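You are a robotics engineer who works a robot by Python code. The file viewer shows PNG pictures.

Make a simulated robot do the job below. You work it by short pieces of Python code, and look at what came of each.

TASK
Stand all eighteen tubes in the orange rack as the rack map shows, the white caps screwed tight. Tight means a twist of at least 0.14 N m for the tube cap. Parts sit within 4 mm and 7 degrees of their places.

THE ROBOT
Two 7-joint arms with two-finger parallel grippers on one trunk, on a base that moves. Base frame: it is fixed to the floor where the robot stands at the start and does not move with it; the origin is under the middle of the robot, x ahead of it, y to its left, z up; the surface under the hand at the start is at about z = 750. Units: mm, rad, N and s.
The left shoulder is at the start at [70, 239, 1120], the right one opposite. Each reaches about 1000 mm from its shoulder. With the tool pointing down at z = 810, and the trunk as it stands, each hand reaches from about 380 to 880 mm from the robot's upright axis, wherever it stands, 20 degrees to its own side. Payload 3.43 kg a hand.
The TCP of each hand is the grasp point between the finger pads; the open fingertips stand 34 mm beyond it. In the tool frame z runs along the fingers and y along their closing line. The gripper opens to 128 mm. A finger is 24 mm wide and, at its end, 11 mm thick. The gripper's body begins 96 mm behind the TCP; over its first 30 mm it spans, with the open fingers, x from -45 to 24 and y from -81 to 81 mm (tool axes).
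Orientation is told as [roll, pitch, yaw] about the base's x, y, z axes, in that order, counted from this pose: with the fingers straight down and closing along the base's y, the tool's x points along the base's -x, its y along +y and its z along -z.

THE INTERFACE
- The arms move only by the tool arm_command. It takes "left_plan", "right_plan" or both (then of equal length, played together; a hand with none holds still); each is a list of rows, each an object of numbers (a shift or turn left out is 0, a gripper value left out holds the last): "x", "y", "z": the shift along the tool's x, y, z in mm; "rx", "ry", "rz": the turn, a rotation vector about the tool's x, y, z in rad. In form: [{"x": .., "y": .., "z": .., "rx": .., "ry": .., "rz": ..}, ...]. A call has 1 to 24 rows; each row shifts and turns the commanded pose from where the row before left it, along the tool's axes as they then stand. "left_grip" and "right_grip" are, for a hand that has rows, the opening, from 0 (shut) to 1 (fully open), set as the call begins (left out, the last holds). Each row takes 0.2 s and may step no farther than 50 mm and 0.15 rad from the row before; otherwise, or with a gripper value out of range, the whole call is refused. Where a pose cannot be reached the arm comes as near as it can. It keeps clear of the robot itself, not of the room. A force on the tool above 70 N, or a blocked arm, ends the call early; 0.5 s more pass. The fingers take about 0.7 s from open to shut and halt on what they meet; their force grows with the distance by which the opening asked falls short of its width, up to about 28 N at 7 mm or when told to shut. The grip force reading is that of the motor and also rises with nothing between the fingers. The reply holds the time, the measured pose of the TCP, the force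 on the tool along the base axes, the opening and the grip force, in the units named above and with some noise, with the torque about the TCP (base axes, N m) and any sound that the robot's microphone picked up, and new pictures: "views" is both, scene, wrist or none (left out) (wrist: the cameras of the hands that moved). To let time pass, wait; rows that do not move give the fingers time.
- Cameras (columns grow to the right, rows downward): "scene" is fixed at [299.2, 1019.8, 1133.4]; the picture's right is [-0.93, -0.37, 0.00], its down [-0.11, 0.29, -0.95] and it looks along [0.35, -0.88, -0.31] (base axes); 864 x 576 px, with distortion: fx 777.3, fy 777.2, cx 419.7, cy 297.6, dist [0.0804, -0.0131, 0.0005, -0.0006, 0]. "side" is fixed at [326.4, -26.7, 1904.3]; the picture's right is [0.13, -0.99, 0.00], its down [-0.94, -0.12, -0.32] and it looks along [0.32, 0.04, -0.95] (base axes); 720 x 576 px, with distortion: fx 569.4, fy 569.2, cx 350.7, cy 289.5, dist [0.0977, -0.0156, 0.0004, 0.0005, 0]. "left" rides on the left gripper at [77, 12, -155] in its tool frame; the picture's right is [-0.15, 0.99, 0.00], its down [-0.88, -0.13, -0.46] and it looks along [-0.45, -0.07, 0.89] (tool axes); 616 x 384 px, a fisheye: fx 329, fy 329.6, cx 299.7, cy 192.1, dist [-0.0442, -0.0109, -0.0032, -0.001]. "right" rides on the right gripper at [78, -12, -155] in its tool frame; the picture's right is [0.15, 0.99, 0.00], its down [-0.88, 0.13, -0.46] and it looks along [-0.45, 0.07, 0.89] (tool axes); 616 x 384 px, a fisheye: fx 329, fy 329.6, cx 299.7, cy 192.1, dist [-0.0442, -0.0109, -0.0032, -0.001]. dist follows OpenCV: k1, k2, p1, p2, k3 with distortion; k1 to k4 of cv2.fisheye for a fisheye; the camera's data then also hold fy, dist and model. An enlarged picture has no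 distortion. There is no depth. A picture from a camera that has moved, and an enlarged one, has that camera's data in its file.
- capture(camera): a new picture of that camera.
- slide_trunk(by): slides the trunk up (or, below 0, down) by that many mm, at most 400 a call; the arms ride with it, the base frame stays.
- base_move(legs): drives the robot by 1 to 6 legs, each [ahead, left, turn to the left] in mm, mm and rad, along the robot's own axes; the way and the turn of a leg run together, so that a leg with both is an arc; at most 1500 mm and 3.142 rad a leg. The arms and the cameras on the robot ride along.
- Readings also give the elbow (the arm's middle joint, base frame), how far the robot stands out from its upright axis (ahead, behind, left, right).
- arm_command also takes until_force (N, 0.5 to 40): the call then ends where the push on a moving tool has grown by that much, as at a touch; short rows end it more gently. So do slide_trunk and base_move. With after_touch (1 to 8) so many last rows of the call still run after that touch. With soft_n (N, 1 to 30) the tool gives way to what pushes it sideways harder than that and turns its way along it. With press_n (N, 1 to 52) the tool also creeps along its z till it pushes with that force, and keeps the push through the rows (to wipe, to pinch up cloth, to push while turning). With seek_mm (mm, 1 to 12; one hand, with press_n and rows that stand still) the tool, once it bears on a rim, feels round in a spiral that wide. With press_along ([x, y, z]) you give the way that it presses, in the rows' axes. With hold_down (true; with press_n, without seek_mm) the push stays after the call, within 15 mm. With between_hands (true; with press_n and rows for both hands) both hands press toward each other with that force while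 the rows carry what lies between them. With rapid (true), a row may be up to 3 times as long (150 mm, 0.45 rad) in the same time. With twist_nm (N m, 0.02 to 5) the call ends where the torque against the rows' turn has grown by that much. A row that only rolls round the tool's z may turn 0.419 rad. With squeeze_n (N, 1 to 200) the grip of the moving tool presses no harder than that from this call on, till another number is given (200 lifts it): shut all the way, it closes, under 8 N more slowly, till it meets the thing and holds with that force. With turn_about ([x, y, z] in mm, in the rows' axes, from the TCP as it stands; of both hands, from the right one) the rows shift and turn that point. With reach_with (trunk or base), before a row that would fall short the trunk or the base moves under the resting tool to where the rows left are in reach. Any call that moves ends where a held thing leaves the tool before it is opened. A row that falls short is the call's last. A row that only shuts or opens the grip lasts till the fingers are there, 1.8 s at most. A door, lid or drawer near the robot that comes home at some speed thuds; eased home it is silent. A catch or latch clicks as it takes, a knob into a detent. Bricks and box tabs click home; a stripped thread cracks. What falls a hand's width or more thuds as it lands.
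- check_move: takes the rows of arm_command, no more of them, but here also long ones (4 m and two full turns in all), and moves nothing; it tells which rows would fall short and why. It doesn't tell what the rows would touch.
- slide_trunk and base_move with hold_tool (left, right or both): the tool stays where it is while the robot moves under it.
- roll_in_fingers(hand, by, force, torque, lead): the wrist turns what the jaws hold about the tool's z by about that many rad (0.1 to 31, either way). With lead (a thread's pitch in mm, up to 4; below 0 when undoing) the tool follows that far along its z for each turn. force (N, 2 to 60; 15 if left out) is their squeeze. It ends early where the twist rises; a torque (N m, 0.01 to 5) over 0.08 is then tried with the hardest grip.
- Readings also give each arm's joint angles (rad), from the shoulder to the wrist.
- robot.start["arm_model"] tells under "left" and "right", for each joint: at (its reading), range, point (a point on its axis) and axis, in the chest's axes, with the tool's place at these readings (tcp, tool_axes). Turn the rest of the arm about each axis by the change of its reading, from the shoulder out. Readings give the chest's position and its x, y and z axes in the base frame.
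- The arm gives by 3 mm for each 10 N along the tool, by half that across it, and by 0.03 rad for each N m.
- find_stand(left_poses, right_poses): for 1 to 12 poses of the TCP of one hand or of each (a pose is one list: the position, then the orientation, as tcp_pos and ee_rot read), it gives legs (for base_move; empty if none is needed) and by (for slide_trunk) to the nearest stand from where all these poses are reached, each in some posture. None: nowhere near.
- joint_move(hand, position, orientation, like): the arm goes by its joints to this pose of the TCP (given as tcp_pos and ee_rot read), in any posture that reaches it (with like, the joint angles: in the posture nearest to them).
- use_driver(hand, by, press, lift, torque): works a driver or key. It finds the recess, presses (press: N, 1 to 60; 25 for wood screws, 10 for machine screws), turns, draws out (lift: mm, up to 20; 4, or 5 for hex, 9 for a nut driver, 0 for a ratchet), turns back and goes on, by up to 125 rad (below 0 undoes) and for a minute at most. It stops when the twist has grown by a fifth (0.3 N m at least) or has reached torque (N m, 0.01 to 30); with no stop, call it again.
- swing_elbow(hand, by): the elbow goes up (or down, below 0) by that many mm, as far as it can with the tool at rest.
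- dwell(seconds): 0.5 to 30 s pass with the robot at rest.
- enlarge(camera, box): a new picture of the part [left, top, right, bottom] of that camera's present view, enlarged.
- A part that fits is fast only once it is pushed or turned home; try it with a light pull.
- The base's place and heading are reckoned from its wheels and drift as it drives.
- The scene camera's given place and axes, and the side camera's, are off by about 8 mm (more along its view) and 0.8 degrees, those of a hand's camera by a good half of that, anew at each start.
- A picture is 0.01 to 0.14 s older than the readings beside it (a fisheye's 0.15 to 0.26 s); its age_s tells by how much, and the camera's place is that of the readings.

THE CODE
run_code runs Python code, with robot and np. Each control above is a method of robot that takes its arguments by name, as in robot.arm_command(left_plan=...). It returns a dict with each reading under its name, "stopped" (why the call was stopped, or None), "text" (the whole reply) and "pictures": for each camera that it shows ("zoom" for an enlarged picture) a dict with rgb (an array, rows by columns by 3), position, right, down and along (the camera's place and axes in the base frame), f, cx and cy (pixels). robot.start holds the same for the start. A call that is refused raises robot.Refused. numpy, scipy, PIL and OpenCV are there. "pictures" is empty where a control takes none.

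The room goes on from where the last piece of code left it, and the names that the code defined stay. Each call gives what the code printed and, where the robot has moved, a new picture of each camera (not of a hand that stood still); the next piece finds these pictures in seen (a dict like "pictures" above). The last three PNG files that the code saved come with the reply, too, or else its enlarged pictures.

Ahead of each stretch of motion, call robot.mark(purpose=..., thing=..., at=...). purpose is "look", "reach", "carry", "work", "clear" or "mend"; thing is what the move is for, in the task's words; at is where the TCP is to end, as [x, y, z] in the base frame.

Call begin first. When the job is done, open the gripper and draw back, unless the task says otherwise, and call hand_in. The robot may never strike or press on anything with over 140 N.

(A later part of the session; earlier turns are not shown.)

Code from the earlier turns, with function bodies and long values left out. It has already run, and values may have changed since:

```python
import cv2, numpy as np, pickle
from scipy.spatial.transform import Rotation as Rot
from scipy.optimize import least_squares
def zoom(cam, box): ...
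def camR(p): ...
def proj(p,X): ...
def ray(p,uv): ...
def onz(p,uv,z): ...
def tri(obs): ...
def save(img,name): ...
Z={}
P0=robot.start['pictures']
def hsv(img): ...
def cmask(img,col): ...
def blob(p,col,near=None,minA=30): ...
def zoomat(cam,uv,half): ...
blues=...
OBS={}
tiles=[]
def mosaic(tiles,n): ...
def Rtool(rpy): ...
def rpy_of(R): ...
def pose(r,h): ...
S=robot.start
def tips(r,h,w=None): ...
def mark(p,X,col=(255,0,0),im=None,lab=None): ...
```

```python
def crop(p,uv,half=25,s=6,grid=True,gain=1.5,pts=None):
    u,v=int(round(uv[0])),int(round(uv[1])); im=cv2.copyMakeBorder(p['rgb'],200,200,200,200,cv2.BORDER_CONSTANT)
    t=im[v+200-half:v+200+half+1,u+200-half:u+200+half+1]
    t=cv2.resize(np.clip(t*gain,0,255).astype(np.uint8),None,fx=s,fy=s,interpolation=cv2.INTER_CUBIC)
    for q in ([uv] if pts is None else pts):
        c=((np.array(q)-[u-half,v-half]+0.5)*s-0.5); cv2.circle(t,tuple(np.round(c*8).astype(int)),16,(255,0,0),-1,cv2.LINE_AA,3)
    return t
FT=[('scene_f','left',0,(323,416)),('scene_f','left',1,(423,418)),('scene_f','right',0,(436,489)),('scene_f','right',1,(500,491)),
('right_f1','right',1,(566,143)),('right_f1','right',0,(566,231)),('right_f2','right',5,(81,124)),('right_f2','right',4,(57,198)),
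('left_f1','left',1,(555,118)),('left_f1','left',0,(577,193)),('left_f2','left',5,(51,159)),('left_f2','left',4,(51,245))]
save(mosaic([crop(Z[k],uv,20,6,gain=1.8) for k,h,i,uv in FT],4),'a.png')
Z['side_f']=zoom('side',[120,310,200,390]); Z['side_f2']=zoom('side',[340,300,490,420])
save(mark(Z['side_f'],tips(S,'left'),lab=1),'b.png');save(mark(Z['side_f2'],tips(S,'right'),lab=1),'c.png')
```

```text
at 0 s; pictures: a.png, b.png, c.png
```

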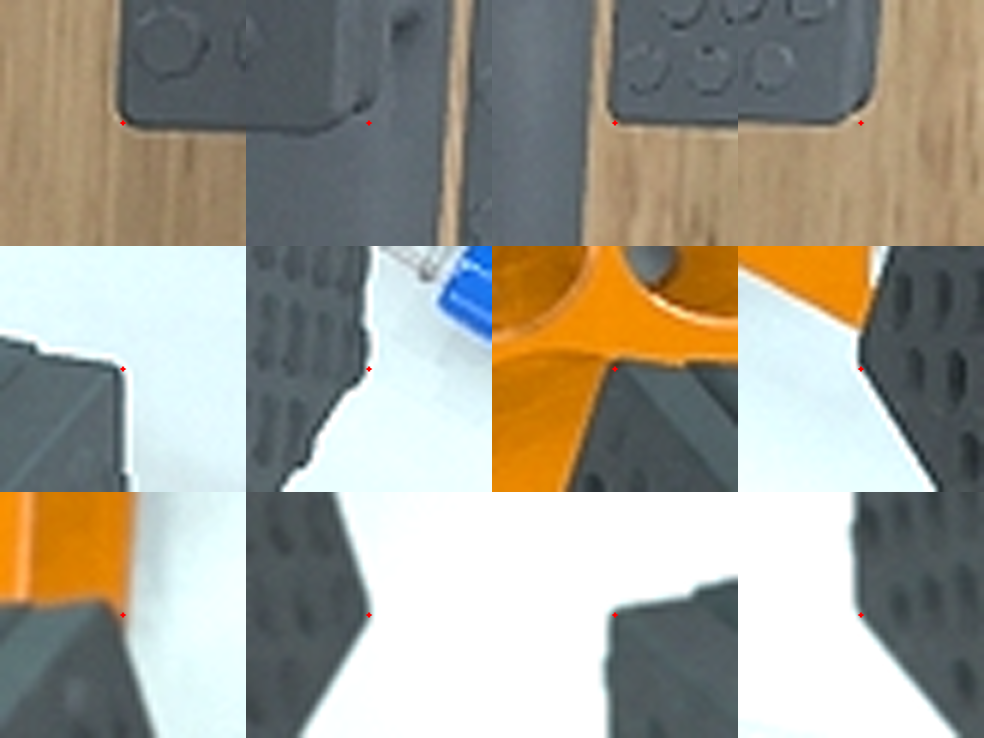

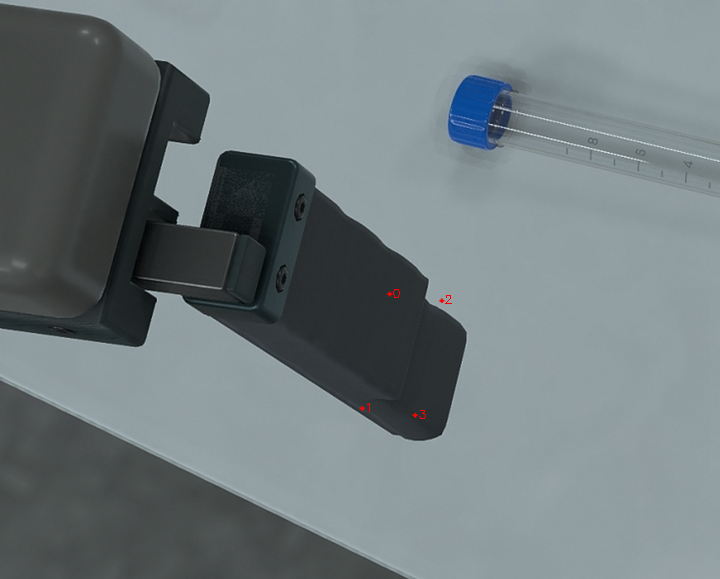

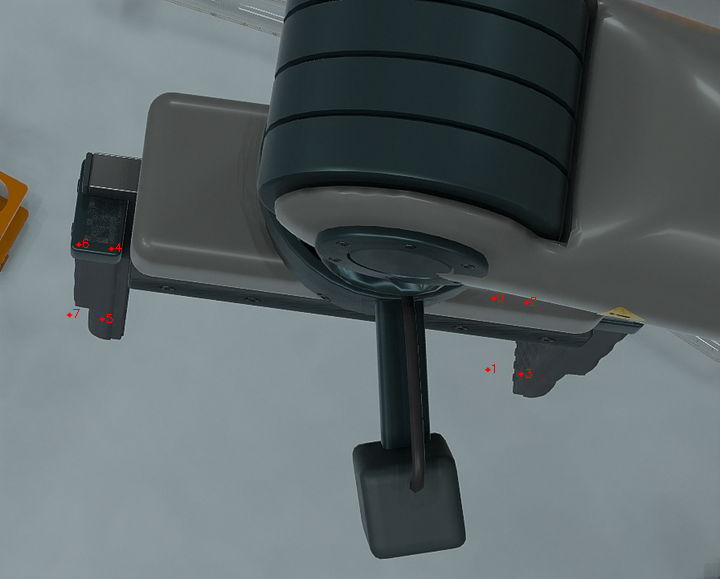

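```python
_cm=cmask
def cmask(img,col):
    if col=='blue':
        im=img.astype(float); return (im[...,2]-im[...,0]>24)&(im[...,2]-im[...,1]>13)
    return _cm(img,col)
tiles=[]
for b,d in blues.items():
    OBS[b]=[]
    for cam,uv in d.items():
        p=Z[cam+'_'+b]; X=P0[cam]['position']+500*ray(P0[cam],uv)[0]
        o=blob(p,'blue',proj(p,X)[0])[0]; OBS[b].append((p,o[0]))
        im=p['rgb'].copy(); cv2.drawContours(im,[cv2.convexHull(o[2])],-1,(255,255,0),1); c=o[0].astype(int)
        im=cv2.copyMakeBorder(im,100,100,100,100,cv2.BORDER_CONSTANT); tiles.append(im[c[1]+100-90:c[1]+190,c[0]+10:c[0]+190])
save(mosaic(tiles,7),'a.png')
HO={'side_rack':{0:[(178,426),(223,351),(267,276),(310,203),(353,131),(395,60)],1:[(252,468),(297,391),(341,316),(384,243),(426,170),(467,98)],2:[(327,511),(371,434),(415,358),(457,283),(499,209),(540,137)]},
'scene_rack':{0:[(630,293),(513,259),(402,227),(295,196),(193,167),(95,139)],1:[(705,257),(589,225),(478,194),(372,164),(271,136),(174,110)],2:[(775,222),(661,191),(552,162),(446,134),(346,108),(249,82)]},
'right_rack':{0:[(477,263),(415,336),(358,404),(305,468)],1:[(417,220),(355,296),(299,367),(247,433)],2:[(353,175),(293,255),(238,328),(186,397),(137,462),(93,521)]},
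'left_rack':{0:[(414,210),(410,302),(406,389)],1:[(316,189),(314,283),(313,371),(312,453)],2:[(215,167),(217,263),(219,353),(220,437),(222,513)]}}
FT=[('scene_f','left',0,(322,417)),('scene_f','left',1,(417,419.5)),('scene_f','right',0,(435,489)),('scene_f','right',1,(496,489.5)),
('right_f1','right',1,(566,142)),('right_f1','right',0,(566,230)),('right_f2','right',5,(80,122.5)),('right_f2','right',4,(56.5,197)),
('left_f1','left',1,(553,116)),('left_f1','left',0,(577,193)),('left_f2','left',5,(51,158)),('left_f2','left',4,(50.5,245)),
('side_f','left',2,(468,330)),('side_f','left',3,(440,440)),('side_f2','right',5,(122,339)),('side_f2','right',1,(513,393))]
CAMS=['scene','side','left','right']
CAL={c:np.zeros(6) for c in CAMS}
def cal(p,c=None):
    c=CAL[p['cam']] if c is None else c
    q=dict(p); R=camR(p); u,_,vt=np.linalg.svd(R); R=u@vt
    q['position']=p['position']+R.T@c[3:]
    R2=Rot.from_rotvec(c[:3]).as_matrix()@R
    q['right'],q['down'],q['along']=R2; return q
def holes(rk):
    x,y,z,a,pi_,pj=rk[:6]; u=np.array([np.cos(a),np.sin(a),0]); v=np.array([np.sin(a),-np.cos(a),0])
    return np.array([[np.array([x,y,z])+u*(i-2.5)*pi_+v*(j-1)*pj for j in range(3)] for i in range(6)])
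def angres(p,X,uv):  # residual in mm at the point
    d=np.linalg.norm(X-p['position']); return (proj(p,X)[0]-uv)/p['f']*((X-p['position'])@p['along'])
def res(x,verbose=False):
    C={c:x[6*k:6*k+6] for k,c in enumerate(CAMS)}; rk=x[24:30]; B=x[30:42].reshape(6,2); zb=x[42]; hw,ow=x[43:45]
    out=[]
    for c in CAMS:
        s=1 if c in('scene','side') else 0.6
        out+=list(C[c][:3]/(0.010*s))+list(C[c][3:]/(np.array([5,5,8])*s))
    H=holes(rk)
    for k,d in HO.items():
        p=cal(Z[k],C[Z[k]['cam']]); e=np.array([angres(p,H[i,j],uv) for j,l in d.items() for i,uv in enumerate(l)])
        out+=list(e.ravel()/0.5)
        if verbose: print(k,np.sqrt((e**2).mean()),e.mean(0))
    for n,b in enumerate(blues):
        for p,uv in OBS[b]:
            e=angres(cal(p,C[p['cam']]),np.r_[B[n],zb],uv); out+=list(e/0.5)
            if verbose: print(b,p['cam'],e)
    for k,h,i,uv in FT:
        p0,R=pose(S,h); sx=(-1,1)[i%2]; t=(i//2)%2; sy=(-1,1)[i//4]
        X=p0+R@np.array([sx*hw,sy*(64+ow+11*t),34]); p=Z[k]; e=angres(cal(p,C[p['cam']]),X,uv)
        out+=list(e/(0.3 if p['cam']==h else (0.7 if p['cam']=='scene' else 1.5)))
        if verbose: print(k,h,i,e)
    out+=[(hw-12)/0.5,ow/0.5]
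    return np.array(out)
x0=np.r_[np.zeros(24),550,100,815,-0.4,36,36,[647,540,583,370,808,135,700,-8,611,-179,473,-270],765,12,0]
sol=least_squares(res,x0,loss='soft_l1',x_scale=np.r_[[.01,.01,.01,5,5,5]*4,1,1,1,.01,.1,.1,[1]*15]); x=sol.x; res(x,True)
cov=np.linalg.inv(sol.jac.T@sol.jac); sd=np.sqrt(np.diag(cov))
for k,c in enumerate(CAMS): CAL[c]=x[6*k:6*k+6].copy(); print(c,np.degrees(CAL[c][:3]),CAL[c][3:])
RK=x[24:30].copy(); print('rack',RK,np.degrees(RK[3]),sd[24:30]); print(x[30:42].reshape(6,2),x[42:],sd[42:])
```

```text
side_rack 0.15005242023163345 [0.01 0.04]
scene_rack 0.12931578326553006 [0.02 0.06]
right_rack 0.26175485913055446 [0.06 0.14]
left_rack 0.2605569567525727 [-0.04  0.05]
b1 side [-0.03 -0.09]
b1 scene [-0.14  0.13]
b1 right [-0.17 -0.46]
b2 side [ 0.09 -0.05]
b2 scene [-0.03  0.03]
b2 right [ 0.1  -0.08]
b2 left [-0.03  0.03]
b3 side [-0.16 -0.23]
b3 scene [ 0.24 -0.24]
b4 side [-0.12 -0.15]
b4 scene [-0.01 -0.17]
b4 right [-0.07 -0.21]
b5 scene [-0.07 -0.29]
b5 right [-0.09 -0.21]
b5 left [ 0.18 -0.01]
b6 side [0.13 0.03]
b6 scene [-0.14 -0.2 ]
b6 right [ 0.03 -0.03]
b6 left [ 0.12 -0.22]
scene_f left 0 [-0.   -1.48]
scene_f left 1 [-0.22 -1.3 ]
scene_f right 0 [-0.23  0.03]
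scene_f right 1 [-0.06  0.8 ]
right_f1 right 1 [0.12 0.08]
right_f1 right 0 [-0.22  0.08]
right_f2 right 5 [ 0.07 -0.17]
right_f2 right 4 [-0.14 -0.46]
left_f1 left 1 [-0.03  0.  ]
left_f1 left 0 [0.18 0.21]
left_f2 left 5 [-0.11  0.01]
left_f2 left 4 [ 0.06 -0.11]
side_f left 2 [ 0.3  -0.63]
side_f left 3 [ 0.52 -0.25]
side_f2 right 5 [-2.02 -0.  ]
side_f2 right 1 [-1.48 -0.12]
scene [0.52 0.23 0.11] [-5.43  4.26 -6.15]
side [-0.46  0.22  0.28] [-2.49  0.7   2.09]
left [-0.6  -0.28 -0.21] [-0.83  7.06  4.67]
right [ 0.39  0.52 -0.11] [-4.72  1.11 -3.37]
rack [527.54 105.23 796.1   -0.36  34.36  34.38] -20.773629890027458 [0.5  0.3  0.66 0.   0.07 0.1 ]
[[ 656.45  550.45]
 [ 592.09  376.86]
 [ 818.97  145.33]
 [ 713.32   -6.96]
 [ 623.62 -193.01]
 [ 480.13 -275.49]] [758.04  11.7    1.01] [0.87 0.13 0.28]
at 0 s; pictures: a.png
```

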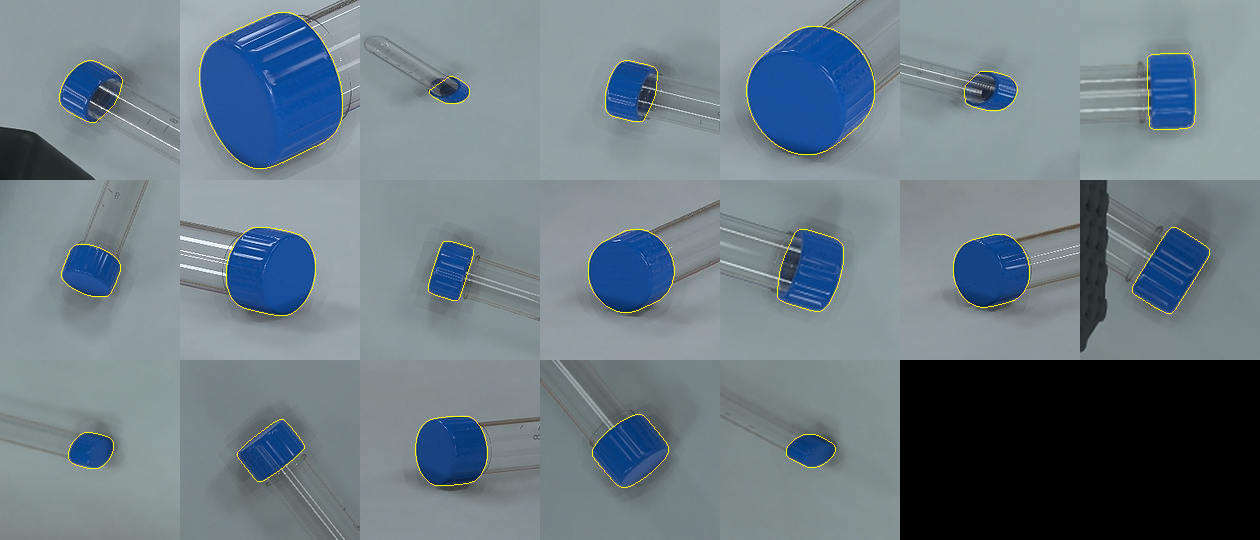

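```python
def ortho(p,O,U,V,ur,vr,s=6,gain=1.3,grid=10):
    # picture of the plane O+u*U+v*V ; columns along U, rows along -V
    us=np.arange(ur[0],ur[1],1/s); vs=np.arange(vr[1],vr[0],-1/s); uu,vv=np.meshgrid(us,vs)
    X=np.asarray(O,float)+uu.reshape(-1,1)*np.asarray(U,float)+vv.reshape(-1,1)*np.asarray(V,float)
    uv=proj(p,X).astype(np.float32).reshape(len(vs),len(us),2)
    im=cv2.remap(p['rgb'],uv[...,0],uv[...,1],cv2.INTER_CUBIC); im=np.clip(im*gain,0,255).astype(np.uint8)
    if grid:
        for u in np.arange(np.ceil(ur[0]/grid)*grid,ur[1],grid):
            c=int(round((u-ur[0])*s)); cv2.putText(im,'%d'%u,(c-8,22),0,0.35,(255,255,0),1); cv2.line(im,(c,0),(c,9),(255,255,0),1)
            for v in np.arange(np.ceil(vr[0]/grid)*grid,vr[1],grid):
                r=int(round((vr[1]-v)*s)); cv2.circle(im,(c,r),1,(255,0,0),-1)
        for v in np.arange(np.ceil(vr[0]/grid)*grid,vr[1],grid):
            r=int(round((vr[1]-v)*s)); cv2.putText(im,'%d'%v,(10,r+4),0,0.35,(255,255,0),1); cv2.line(im,(0,r),(8,r),(255,255,0),1)
    return im
def zoomX(cam,X,half,base=None):
    p=dict(P0[cam] if base is None else base); p['cam']=cam
    return cal(zoomat(cam,proj(cal(p),X)[0],half))
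ims=[]
for c,ang in(([592.09,376.86,757],-96),([713.3,-7,757],-110)):
    U=np.array([np.cos(np.radians(ang)),np.sin(np.radians(ang)),0]); V=np.array([-U[1],U[0],0])
    for cam in(['side','left'] if c[1]>0 else ['right']):
        p=zoomX(cam,np.array(c)+40*U,50); ims.append(ortho(p,c,U,V,(-20,110),(-20,20),8))
save(np.vstack(ims),'a.png')
a=np.radians(-20.8); TU=np.array([np.cos(a),np.sin(a),0]); TV=np.array([-TU[1],TU[0],0])
p=cal(zoom('side',[135,135,315,315]))
O=onz(p,[(360,290)],765)[0]; print(O)
save(ortho(p,O,-TV,TU,(-130,130),(-160,160),3.5),'b.png')
```

```text
[825.71 323.45 765.  ]
at 0 s; pictures: a.png, b.png
```

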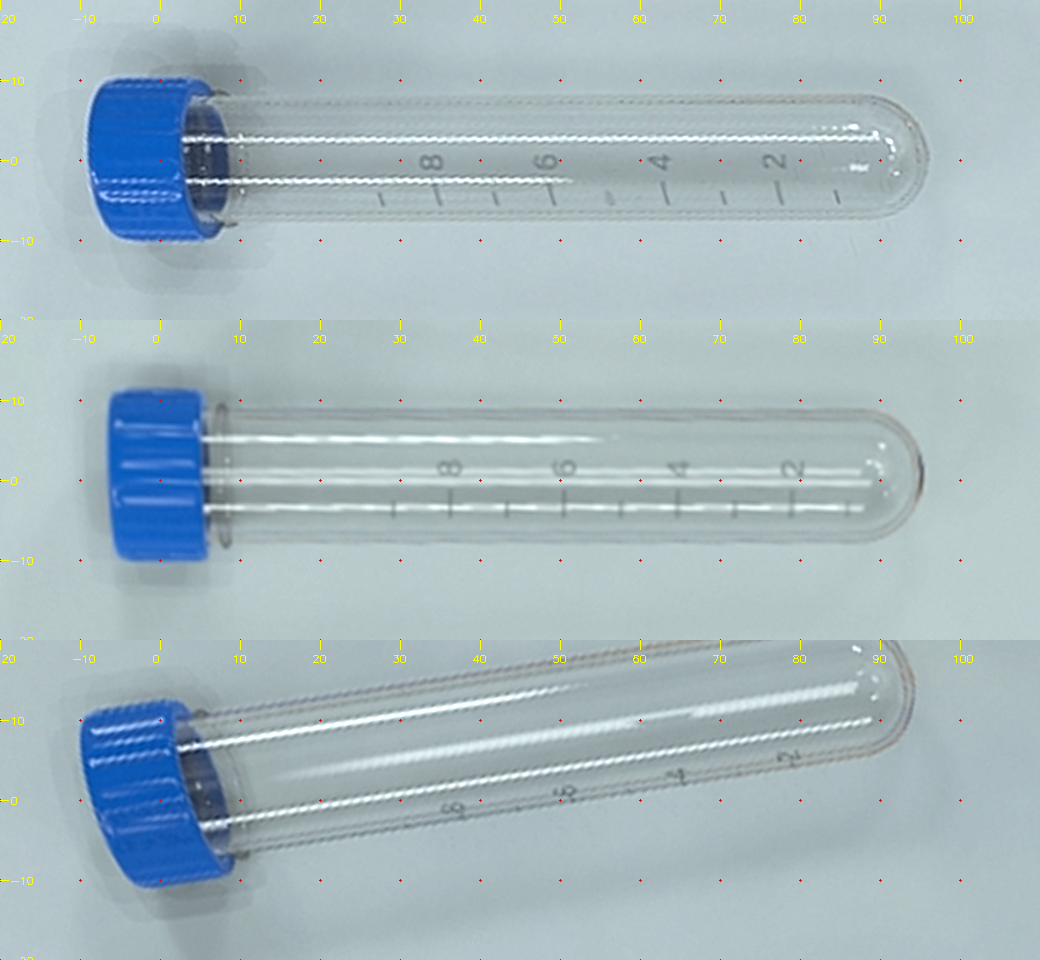

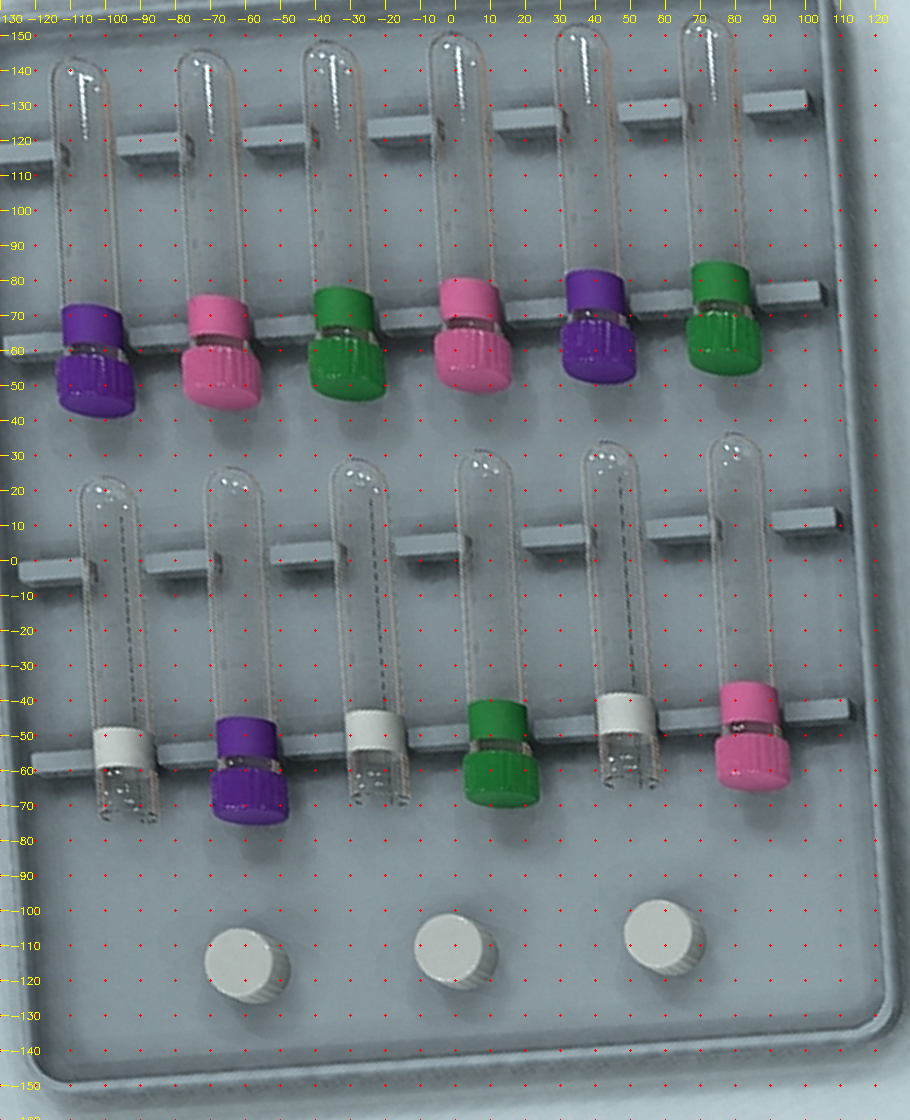

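```python
ANG=np.linspace(0,2*np.pi,48,endpoint=False); DIRS=np.c_[np.cos(ANG),np.sin(ANG)]
def frame(a):
    a=np.asarray(a,float); a=a/np.linalg.norm(a); e=np.cross(a,[0,0,1.]) if abs(a[2])<0.9 else np.cross(a,[1.,0,0]); e/=np.linalg.norm(e); return a,e,np.cross(a,e)
def ring(c,a,r,n=72):
    a,e,f=frame(a); t=np.linspace(0,2*np.pi,n,endpoint=False); return c+r*(np.outer(np.cos(t),e)+np.outer(np.sin(t),f))
def axis(yaw,pit): return np.array([np.cos(yaw)*np.cos(pit),np.sin(yaw)*np.cos(pit),np.sin(pit)])
def cappts(top,a,r=10.3,h=12,band=None):
    L=[ring(top,a,r-0.8),ring(top-a*0.8,a,r),ring(top-a*h,a,r)]
    if band: L.append(ring(top-a*band[0],a,band[1]))
    return np.vstack(L)
def supp(pts): return (pts@DIRS.T).max(0)
def colpts(p,col,X,rad_mm):
    m=cmask(p['rgb'],col).astype(np.uint8); m=cv2.morphologyEx(m,cv2.MORPH_OPEN,np.ones((3,3),np.uint8))
    n,lab,st,ce=cv2.connectedComponentsWithStats(m); uv=proj(p,X)[0]; rad=rad_mm*p['f']/((X-p['position'])@p['along'])
    ks=[k for k in range(1,n) if st[k,4]>0.03*rad*rad and np.linalg.norm(ce[k]-uv)<rad]
    yy,xx=np.nonzero(np.isin(lab,ks)); return np.c_[xx,yy]
TR={}
cols=[['purple','pink','green','pink','purple','green'],['white','purple','white','green','white','pink']]
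for rr in range(2):
    for k in range(6):
        u=[-102,-66.5,-31,5,41,77][k] if rr==0 else [-94,-58,-22,13.5,49,85][k]
        v=(45 if rr==0 else -74.5)+2.4*k
        TR[(rr,k)]={'col':cols[rr][k],'X':O-TV*u+TU*v}
VW={}
for key,t in TR.items():
    if t['col']=='white': continue
    for cam in('side','scene'):
        p=zoomX(cam,t['X']+12*TU,50); pts=colpts(p,t['col'],t['X']+12*TU,17); VW[key,cam]=(p,supp(pts)+0.5)
keys=[k for k,t in TR.items() if t['col']!='white']
def rs(x):
    a=axis(x[0],x[1]); out=[]
    for n,key in enumerate(keys):
        top=x[6+3*n:9+3*n]; M=cappts(top,a,x[2],x[3],(x[4],x[5]))
        for cam in('side','scene'):
            p,s=VW[key,cam]; out.append((supp(proj(p,M))-s)/p['f']*((top-p['position'])@p['along']))
    return np.concatenate(out)
x0=np.r_[np.radians(163),0,10.3,12,26,8.2,np.concatenate([TR[k]['X'] for k in keys])]
sol=least_squares(rs,x0,loss='soft_l1',f_scale=0.2); x=sol.x
print(np.degrees(x[:2]),x[2:6],np.sqrt((sol.fun**2).mean()))
for n,key in enumerate(keys): TR[key]['top']=x[6+3*n:9+3*n].copy(); print(key,TR[key]['col'],TR[key]['top'])
AT=axis(x[0],x[1])
def drawtube(p,im,top,a,col=(255,255,0),L=101.5,cap=True):
    M=[np.vstack([ring(top-a*(12 if cap else 0),a,8)]+[ring(top-a*(L-8+8*np.sin(t)),a,8*np.cos(t)) for t in np.linspace(0,np.pi/2,8)])]
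    if cap: M.append(cappts(top,a))
    for m in M:
        h=cv2.convexHull(np.round(proj(p,m)*8).astype(np.int32)); cv2.polylines(im,[h],True,col,1,cv2.LINE_AA,3)
for nm,p in(('a.png',cal(zoom('scene',[60,315,340,430]))),('b.png',cal(zoom('side',[160,150,300,275])))):
    im=p['rgb'].copy()
    for key in keys: drawtube(p,im,TR[key]['top'],AT)
    save(cv2.resize(im,None,fx=1.5,fy=1.5,interpolation=cv2.INTER_CUBIC),nm)
```

```text
[163.62   0.76] [ 9.73 13.45 27.05  7.73] 0.16674218659068502
(0, 0) purple [904.72 404.75 761.69]
(0, 1) pink [894.16 370.24 761.75]
(0, 2) green [883.69 335.6  761.72]
(0, 3) pink [873.18 301.1  761.72]
(0, 4) purple [862.67 266.56 761.71]
(0, 5) green [852.16 232.02 761.72]
(1, 1) purple [779.14 405.17 761.84]
(1, 3) green [758.13 336.   761.84]
(1, 5) pink [737.13 266.9  761.87]
at 0 s; pictures: a.png, b.png
```

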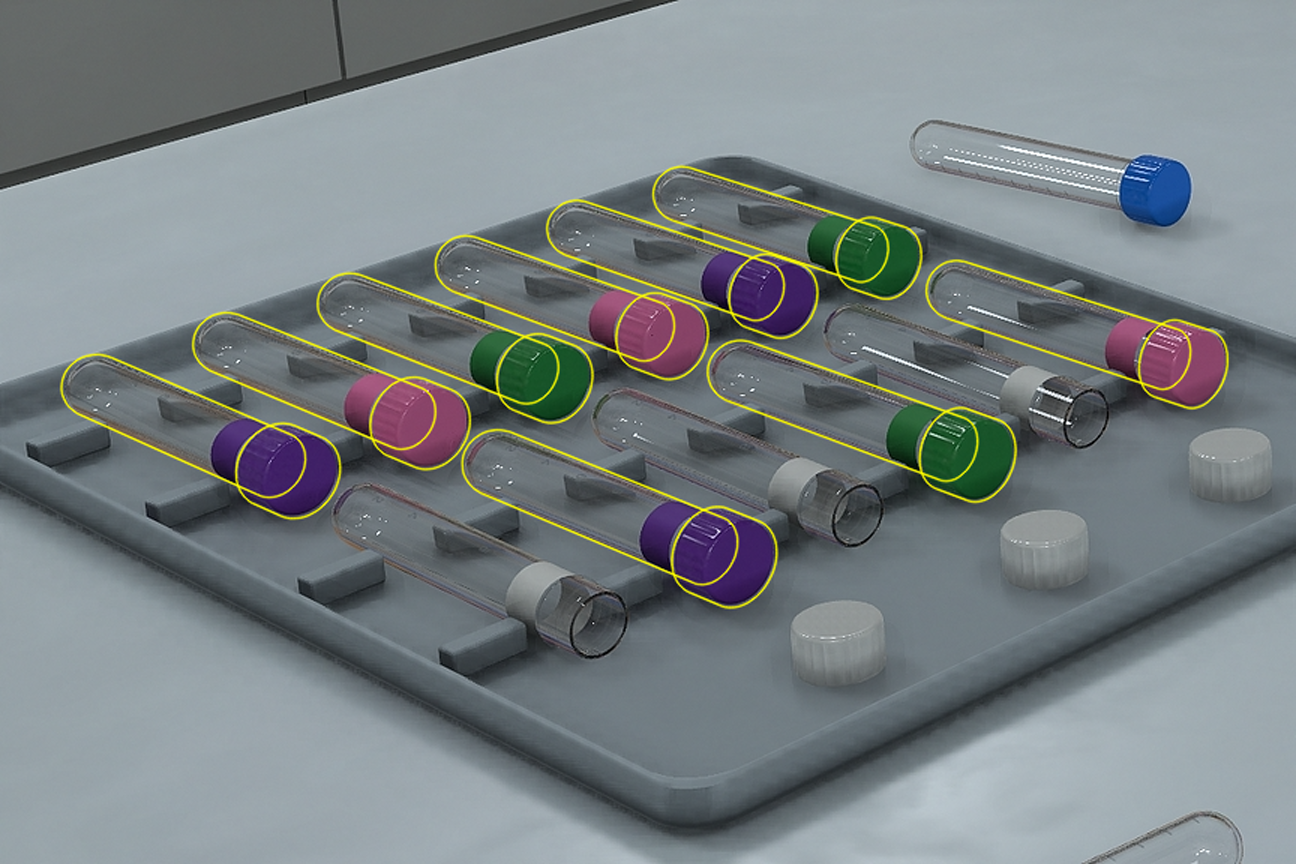

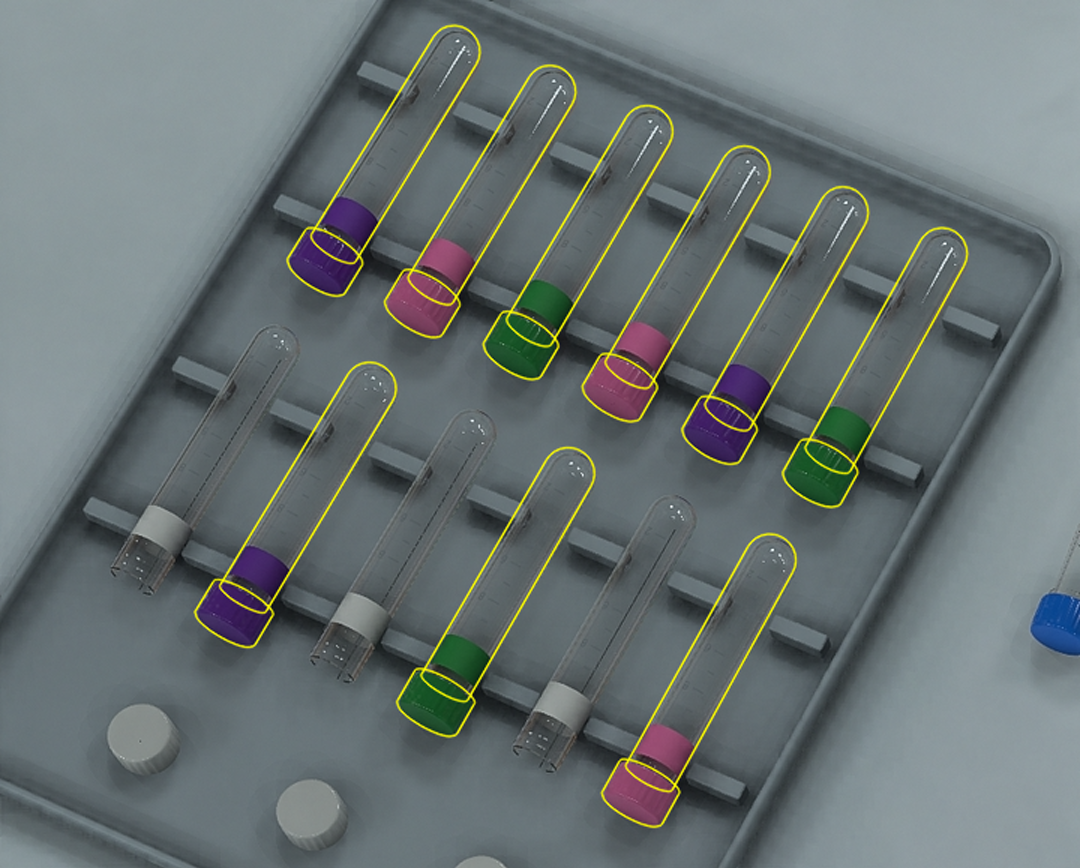

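```python
import time
BL={b:{'c':np.r_[xy,758.0]} for b,xy in zip(blues,[[656.45,550.45],[592.09,376.86],[818.97,145.33],[713.32,-6.96],[623.62,-193.01],[480.13,-275.49]])}
guess={'b1':-112,'b2':-95.7,'b3':-27,'b4':-100.5,'b5':-135,'b6':-147}
ims=[]
for b,ang in guess.items():
    U=np.array([np.cos(np.radians(ang)),np.sin(np.radians(ang)),0]); V=np.array([-U[1],U[0],0]); c=BL[b]['c']-[0,0,1.5]
    row=[]
    for cam in(['side','scene'] if b!='b5' else ['right','scene']):
        p=zoomX(cam,c+45*U,70); row.append(ortho(p,c,U,V,(-20,110),(-20,20),4.5))
    ims.append(np.hstack(row))
save(np.vstack(ims),'a.png')
pc=cal(dict(P0['scene'],cam='scene')); ps=cal(dict(P0['side'],cam='side'))
for nm,u1,u2 in(('TL',(330,110),(468,143)),('TR',(467,96),(712,219)),('BL',(402,278),(423,268))):
    print(nm,tri([(pc,u1),(ps,u2)]))
print('BR',onz(pc,[(524,230)],750))
p=cal(Z['scene_rack']); H=holes(RK)
for (i,j),uv in{(0,0):(620,452),(1,0):(505,415),(2,0):(395,380),(3,0):(290,346),(4,0):(189,314),(5,0):(93,284),(0,1):(693,412),(0,2):(764,374),(1,2):(651,341)}.items():
    d=ray(p,uv)[0]; t=np.dot((H[i,j]-p['position'])[:2],d[:2])/np.dot(d[:2],d[:2]); X=p['position']+t*d; print(i,j,X-H[i,j],X[2])
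```

```text
TL (array([ 934.76, -149.77, 1014.19]), [np.float64(0.1706694138530397), np.float64(0.17066941385329987)])
TR (array([ 833.95, -557.11, 1013.52]), [np.float64(1.7072800606027312), np.float64(1.7072800606026137)])
BL (array([ 792.17, -115.14,  748.88]), [np.float64(0.21090056300643362), np.float64(0.21090056300613194)])
BR [[ 688.92 -519.46  750.  ]]
0 0 [ -0.08  -0.02 -42.56] 753.5380550407277
1 0 [ -0.06  -0.01 -42.54] 753.5630909990039
2 0 [  0.     0.   -42.61] 753.4930494076763
3 0 [  0.04   0.01 -42.51] 753.5841429501904
4 0 [  0.21   0.07 -42.58] 753.5153073822656
5 0 [  0.18   0.06 -42.84] 753.2613314715949
0 1 [  0.02   0.   -42.54] 753.5542676462564
0 2 [ -0.27  -0.04 -42.5 ] 753.5963170386951
1 2 [ -0.17  -0.03 -42.64] 753.4627304206135
at 0 s; pictures: a.png
```

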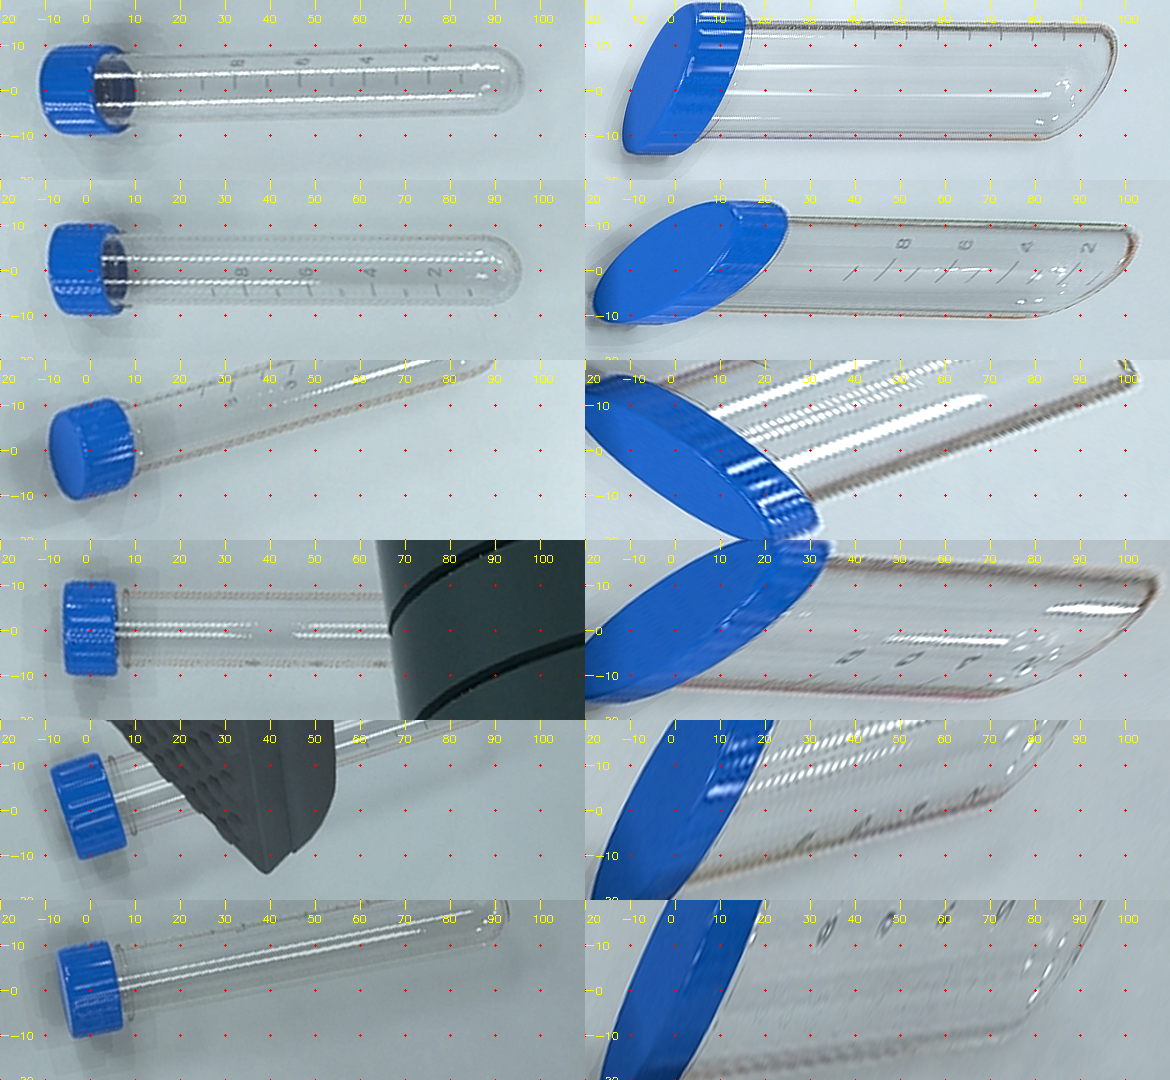

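```python
from scipy.ndimage import gaussian_filter1d
def strip(p,top,a,s0,s1,W=16,st=0.1):
    mid=top-a*(s0+s1)/2; d=mid-p['position']; d/=np.linalg.norm(d); n=np.cross(a,d); n/=np.linalg.norm(n)
    ss=np.arange(s0,s1,0.25); ws=np.arange(-W,W+st/2,st)
    X=top-ss[:,None,None]*a+ws[None,:,None]*n
    uv=proj(p,X.reshape(-1,3)).astype(np.float32).reshape(len(ss),len(ws),2)
    return cv2.remap(p['rgb'],uv[...,0],uv[...,1],cv2.INTER_LINEAR).astype(float),ws,n,mid
def lateral(p,top,a,s0,s1,rng=5,r=7.75):
    im,ws,n,mid=strip(p,top,a,s0,s1,W=r+rng+4)
    g=np.median(im[...,1]+im[...,2],axis=0)/2
    rid=np.maximum(gaussian_filter1d(g,12)-gaussian_filter1d(g,2.5),0)
    # the dark rim must also be darker than the ground just outside it
    gs=gaussian_filter1d(g,2.5); best=(-1,0,0)
    for rr in(r-0.3,r-0.15,r,r+0.15):
        os_=np.arange(-rng,rng,0.05)
        f=lambda w:np.interp(w,ws,gs)
        A=np.clip(f(os_-rr-1.2)-f(os_-rr),0,25); B=np.clip(f(os_+rr+1.2)-f(os_+rr),0,25)
        sc=np.sqrt(A*B)
        k=sc.argmax()
        if sc[k]>best[0]: best=(sc[k],os_[k],rr)
    return best[1],best[0],n,mid
guess={'b1':-110.8,'b2':-95.7,'b3':-10.7,'b4':-100.3,'b5':-119,'b6':-137.8}
for b,ang in guess.items():
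    a=axis(np.radians(ang+180),np.radians(1.45)); top=BL[b]['c']+6*a; BL[b]['a']=a; BL[b]['top']=top
    for cam in {'b1':['side','scene'],'b2':['side','scene','left'],'b3':['side','scene'],'b4':['side','right','scene'],'b5':['right','scene'],'b6':['side','right','scene']}[b]:
        p=zoomX(cam,top-50*a,60)
        print(b,cam,[np.round(lateral(p,top,a,s,s+20)[:2],2) for s in(22,47,72)],lateral(p,top,a,72,92)[2])
AM=robot.start['arm_model']
def fk(h,q,chest=None,full=False):
    m=AM[h]; R=np.eye(3); t=np.zeros(3); pts=[]; axs=[]
    for k in range(7):
        p=R@np.array(m['point'][k])+t; ax=R@np.array(m['axis'][k]); ax/=np.linalg.norm(ax); pts.append(p); axs.append(ax)
        Rk=Rot.from_rotvec(ax*(q[k]-m['at'][k])).as_matrix(); R=Rk@R; t=Rk@(t-p)+p
    p=R@np.array(m['tcp'])+t; Rt=R@np.array(m['tool_axes']).T
    c,Rc=CH if chest is None else chest
    if full: return Rc@p+c,Rc@Rt,np.array(pts)@Rc.T+c,np.array(axs)@Rc.T
    return Rc@p+c,Rc@Rt
CH=(np.array(S['chest position']),np.array(S['chest axes']).T)
for h in('left','right'):
    p,R,pts,axs=fk(h,S[h+'_joint angles'],full=True); print(h,p,S[h+'_tcp_pos'],rpy_of(R)); print(pts, np.linalg.norm(pts[3]-pts[1]),np.linalg.norm(pts[5]-pts[3]),np.linalg.norm(p-pts[5]))
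```

```text
b1 side [array([0.05, 9.55]), array([-0.2 ,  9.84]), array([-0.4 , 12.11])] [-0.93  0.36 -0.09]
b1 scene [array([-0.2, 25. ]), array([-0.45, 25.  ]), array([-0.65, 25.  ])] [-0.54  0.23 -0.81]
b2 side [array([0.25, 6.96]), array([-0.  ,  9.25]), array([-0.1 , 12.27])] [-0.98  0.1  -0.19]
b2 scene [array([-0.4, 25. ]), array([-0.4, 25. ]), array([-0.55, 25.  ])] [-0.71  0.09 -0.7 ]
b2 left [array([-0.  , 12.59]), array([-0.2 , 14.05]), array([-0.25, 14.28])] [-0.93  0.1  -0.37]
b3 side [array([ 0.35, 14.96]), array([ 0.3 , 16.46]), array([ 0.2 , 18.38])] [-0.19 -0.96 -0.22]
b3 scene [array([-0.55, 25.  ]), array([-0.6, 25. ]), array([-0.65, 25.  ])] [-0.06 -0.42  0.91]
b4 side [array([ 0.1 , 15.55]), array([ 0.15, 16.23]), array([-0.25,  0.62])] [-0.93  0.18 -0.31]
b4 right [array([-0.2 , 16.83]), array([-0.2, 18.3]), array([-0.2 , 17.47])] [-0.85  0.17 -0.5 ]
b4 scene [array([-0., 25.]), array([ 0.05, 25.  ]), array([ 0.2, 25. ])] [-0.5   0.11 -0.86]
b5 right [array([1.15, 2.83]), array([1.55, 0.85]), array([-3.1 , 14.52])] [-0.79  0.45 -0.43]
b5 scene [array([-0.2, 25. ]), array([-0.65, 25.  ]), array([-1., 25.])] [-0.31  0.2  -0.93]
b6 side [array([-0.6 ,  6.01]), array([-1.4 ,  5.27]), array([4.95, 4.92])] [-0.65  0.72 -0.25]
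b6 right [array([-1.1 ,  8.85]), array([-1.9 ,  7.06]), array([-2.55,  4.92])] [-0.63  0.7  -0.34]
b6 scene [array([-0.1 , 18.04]), array([-0.3 , 16.85]), array([ 0.15, 11.85])] [-0.19  0.25 -0.95]
left [ 460.15  335.9  1101.23] [463.6, 336.2, 1099.5] [ 0. -0.  0.]
[[  70.8   163.7  1119.78]
 [  70.8   239.8  1119.81]
 [ 134.46  350.71 1133.25]
 [ 305.77  594.05 1182.45]
 [ 372.07  523.35 1239.73]
 [ 459.71  335.7  1337.24]
 [ 459.84  335.78 1282.24]] 429.68199880363056 338.23233851630715 236.0075271551547
right [ 511.97  -85.53 1038.72] [515.1, -84.1, 1035.3] [-0. -0. -0.]
[[  70.8  -162.9  1119.81]
 [  70.8  -239.1  1119.78]
 [ 185.48 -296.2  1129.84]
 [ 465.81 -402.02 1164.96]
 [ 501.83 -303.05 1204.59]
 [ 511.04  -85.34 1274.72]
 [ 511.21  -85.36 1219.72]] 429.67272537841046 338.1964793380508 236.0068703813451
at 0 s; pictures: 091_zoom.png, 092_zoom.png, 093_zoom.png
```

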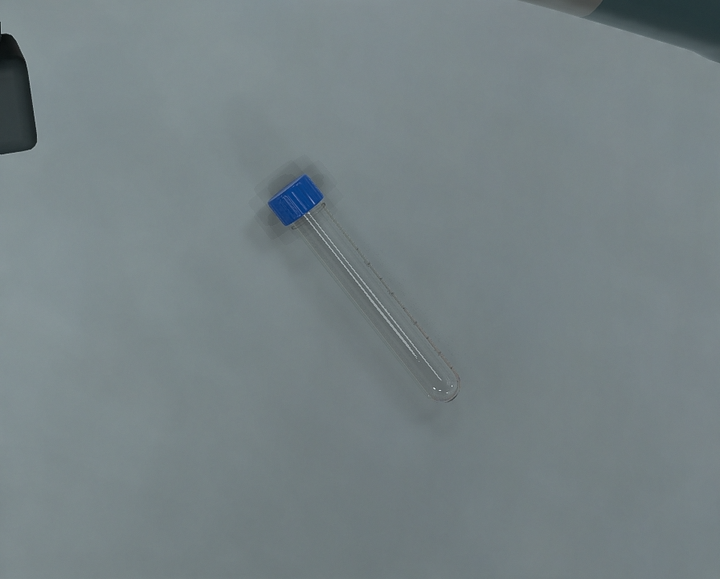

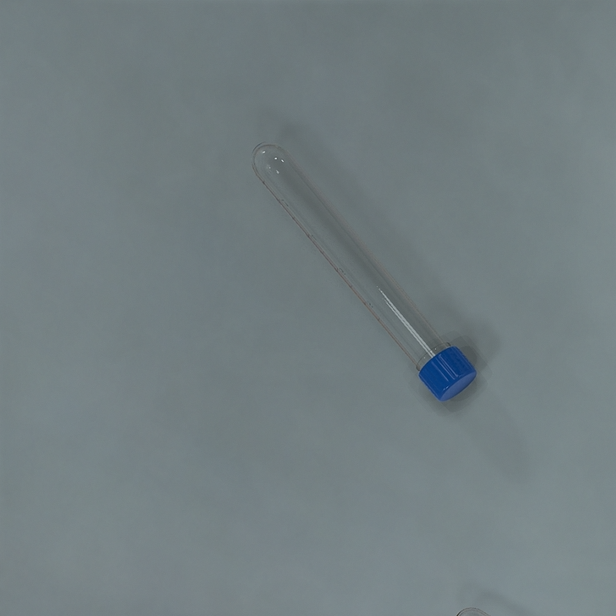

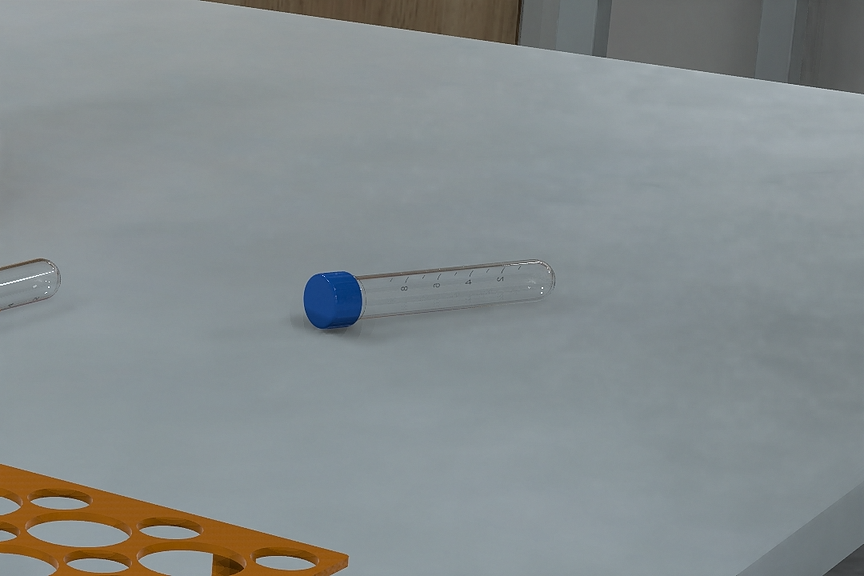

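```python
for b,ang in {'b1':-110.5,'b2':-95.6,'b3':-10.8,'b4':-100.3,'b5':-116.6,'b6':-135.7}.items():
    a=axis(np.radians(ang+180),np.radians(1.6)); BL[b]['a']=a; BL[b]['top']=BL[b]['c']+6*a
AT=axis(np.radians(163.07),0.0)
stepv=(TR[(0,5)]['top']-TR[(0,0)]['top'])/5
for k in(0,2,4): TR[(1,k)]['top']=TR[(1,k+1)]['top']-stepv   # where a cap's top would be
def rodr(ax,t):
    K=np.array([[0,-ax[2],ax[1]],[ax[2],0,-ax[0]],[-ax[1],ax[0],0]]); return np.eye(3)+np.sin(t)*K+(1-np.cos(t))*K@K
AMn={h:{k:np.array(v,float) for k,v in AM[h].items() if k!='slides'} for h in AM}
for h in AMn: AMn[h]['axis']/=np.linalg.norm(AMn[h]['axis'],axis=1)[:,None]
def fk(h,q,chest=None,full=False):
    m=AMn[h]; R=np.eye(3); t=np.zeros(3); pts=np.zeros((7,3)); axs=np.zeros((7,3))
    for k in range(7):
        p=R@m['point'][k]+t; ax=R@m['axis'][k]; pts[k]=p; axs[k]=ax
        Rk=rodr(ax,q[k]-m['at'][k]); R=Rk@R; t=Rk@(t-p)+p
    p=R@m['tcp']+t; Rt=R@m['tool_axes'].T
    c,Rc=CH if chest is None else chest
    if full: return Rc@p+c,Rc@Rt,pts@Rc.T+c,axs@Rc.T
    return Rc@p+c,Rc@Rt
def ik(h,p,R,q0,chest=None,it=60,ns=0.0):
    q=np.array(q0,float); lo,hi=AMn[h]['range'].T
    for n in range(it):
        pp,RR,pts,axs=fk(h,q,chest,True)
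        e=np.r_[(p-pp)/300,cv2.Rodrigues(R@RR.T)[0].ravel()]
        J=np.vstack([np.cross(axs,pp-pts).T/300,axs.T])
        Jp=J.T@np.linalg.inv(J@J.T+1e-4*np.eye(6)); dq=Jp@e
        if ns and n<it-6:
            g=np.exp(-(q-lo)/0.2)-np.exp(-(hi-q)/0.2); dq+=(np.eye(7)-Jp@J)@g*ns
        elif np.linalg.norm(e)<1e-4: break
        m=np.abs(dq).max()
        if m>0.4: dq*=0.4/m
        q=np.clip(q+dq,lo,hi)
    pp,RR=fk(h,q,chest); err=np.linalg.norm(p-pp)+300*np.linalg.norm(cv2.Rodrigues(R@RR.T)[0])
    return q,err,min((q-lo).min(),(hi-q).min())
UP=np.array([0,0,1.])
def grip_frame(a,w,th,flip):
    # a: tube axis bottom->cap ; w: unit, across the tube, toward the hand ; th: lean of the hand toward the cap end
    z=-np.sin(th)*a-np.cos(th)*w; x=np.cos(th)*a-np.sin(th)*w
    if flip: x=-x
    return np.column_stack([x,np.cross(z,x),z])
def grip_pose(top,a,w,th,flip=False,s1=6.0,dw=8.0):
    R=grip_frame(a,w,th,flip); xx=np.cos(th)*a-np.sin(th)*w
    C1=top-s1*a-dw*w          # the finger's lowest corner
    return C1-12*xx-34*R[:,2],R
def wup(a): w=UP-a*(a@UP); return w/np.linalg.norm(w)
def hvec(deg): return np.array([np.cos(np.radians(deg)),np.sin(np.radians(deg)),0])
rng=np.random.default_rng(0)
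def ik_all(h,p,R,n=12,chest=None):
    lo,hi=AMn[h]['range'].T; out=[]
    for k in range(n):
        q0=np.array(S[h+'_joint angles']) if k==0 else np.r_[np.array(S[h+'_joint angles'])[:4]+rng.normal(0,.3,4),rng.uniform(lo[4:],hi[4:])]
        q,err,mg=ik(h,p,R,q0,chest,it=40,ns=0.5)
        if err<1: out.append((mg,q))
    out.sort(key=lambda o:-o[0]); res_=[]
    for mg,q in out:
        if all(np.abs(q-o[1]).max()>1.0 for o in res_): res_.append((round(mg,2),q))
    return res_
TUB={b:dict(top=BL[b]['top'],a=BL[b]['a'],col='blue') for b in BL}
for (r_,k),t in TR.items(): TUB['t%d%d'%(r_,k)]=dict(top=t['top'],a=AT,col=t['col'])
t0=time.time()
for nm,hs in(('b1',['left']),('b2',['left']),('b3',['left','right']),('b4',['left','right']),('b5',['left','right']),('b6',['right']),('t00',['left']),('t05',['left']),('t10',['left']),('t15',['left'])):
    t=TUB[nm]
    for h in hs:
        for th in ((45,30,15) if h=='right' and nm!='b3' else (45,)):
            p,R=grip_pose(t['top'],t['a'],wup(t['a']),np.radians(th))
            print(nm,h,th,[(m,q.round(2).tolist()) for m,q in ik_all(h,p,R,8)[:2]])
print(time.time()-t0)
```

```text
b1 left 45 []
b2 left 45 [(np.float64(0.78), [1.33, 1.08, -1.67, 1.33, -0.81, 1.23, 1.46]), (np.float64(0.65), [1.06, 1.07, -1.22, 1.33, 2.13, -1.36, -1.58])]
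b3 left 45 [(np.float64(0.96), [1.24, 0.55, -1.49, 1.53, 0.67, -0.98, 1.01])]
b3 right 45 [(np.float64(0.14), [1.2, -0.26, -1.36, 0.82, 0.37, -1.32, 1.34]), (np.float64(0.14), [1.4, -0.26, -1.82, 0.82, -2.35, 1.19, -1.59])]
b4 left 45 [(np.float64(0.75), [1.28, 0.35, -1.45, 1.04, -1.1, 1.13, 1.87]), (np.float64(0.73), [1.19, 0.33, -1.25, 1.04, 1.87, -1.23, -1.23])]
b4 right 45 []
b4 right 30 [(np.float64(0.12), [1.45, -0.28, -1.88, 0.46, 1.47, -1.74, 2.5]), (np.float64(0.12), [1.45, -0.28, -1.89, 0.46, -1.66, 1.74, -0.64])]
b4 right 15 [(np.float64(0.38), [1.53, -0.02, -1.84, 0.9, -1.54, 1.54, -0.46]), (np.float64(0.32), [1.56, -0.03, -1.93, 0.9, 1.68, -1.49, 2.68])]
b5 left 45 [(np.float64(0.42), [1.23, 0.02, -1.37, 0.97, 1.89, -1.23, -1.25])]
b5 right 45 [(np.float64(0.23), [1.61, 0.09, -2.21, 1.12, -1.35, 1.77, -0.16])]
b5 right 30 [(np.float64(0.4), [1.65, 0.28, -2.08, 1.37, -1.42, 1.61, -0.08])]
b5 right 15 [(np.float64(0.56), [1.66, 0.47, -2.0, 1.56, -1.49, 1.41, -0.04])]
b6 right 45 [(np.float64(0.31), [1.67, 0.44, -2.19, 1.66, -1.25, 1.7, 0.34]), (np.float64(0.21), [1.63, 0.47, -2.13, 1.66, 1.86, -1.74, -2.79])]
b6 right 30 [(np.float64(0.43), [1.67, 0.63, -2.07, 1.87, -1.41, 1.57, 0.41]), (np.float64(0.28), [1.64, 0.64, -2.03, 1.87, 1.71, -1.61, -2.72])]
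b6 right 15 [(np.float64(0.46), [1.6, 0.83, -1.92, 2.06, -1.6, 1.48, 0.45]), (np.float64(0.31), [1.59, 0.83, -1.91, 2.06, 1.54, -1.49, -2.69])]
t00 left 45 [(np.float64(0.86), [1.2, 0.68, -1.25, 0.9, 1.42, -0.68, -0.18]), (np.float64(0.27), [0.93, 0.46, -0.31, 0.9, -2.32, 1.04, 2.73])]
t05 left 45 [(np.float64(1.06), [1.26, 0.66, -1.48, 1.37, 0.9, -0.73, 0.65]), (np.float64(0.67), [1.48, 0.64, -1.89, 1.37, -2.19, 0.55, -2.26])]
t10 left 45 [(np.float64(1.1), [1.08, 1.01, -1.26, 1.41, 1.23, -0.65, 0.14]), (np.float64(0.25), [0.6, 0.47, 0.06, 1.41, -2.44, 1.33, 2.75])]
t15 left 45 [(np.float64(0.71), [0.81, 0.82, -0.93, 1.8, 0.7, -1.03, 0.58]), (np.float64(0.42), [1.25, 0.91, -1.57, 1.8, -2.44, 0.79, -2.21])]
3.878603219985962
at 0 s; pictures: none, as the robot has not moved
```

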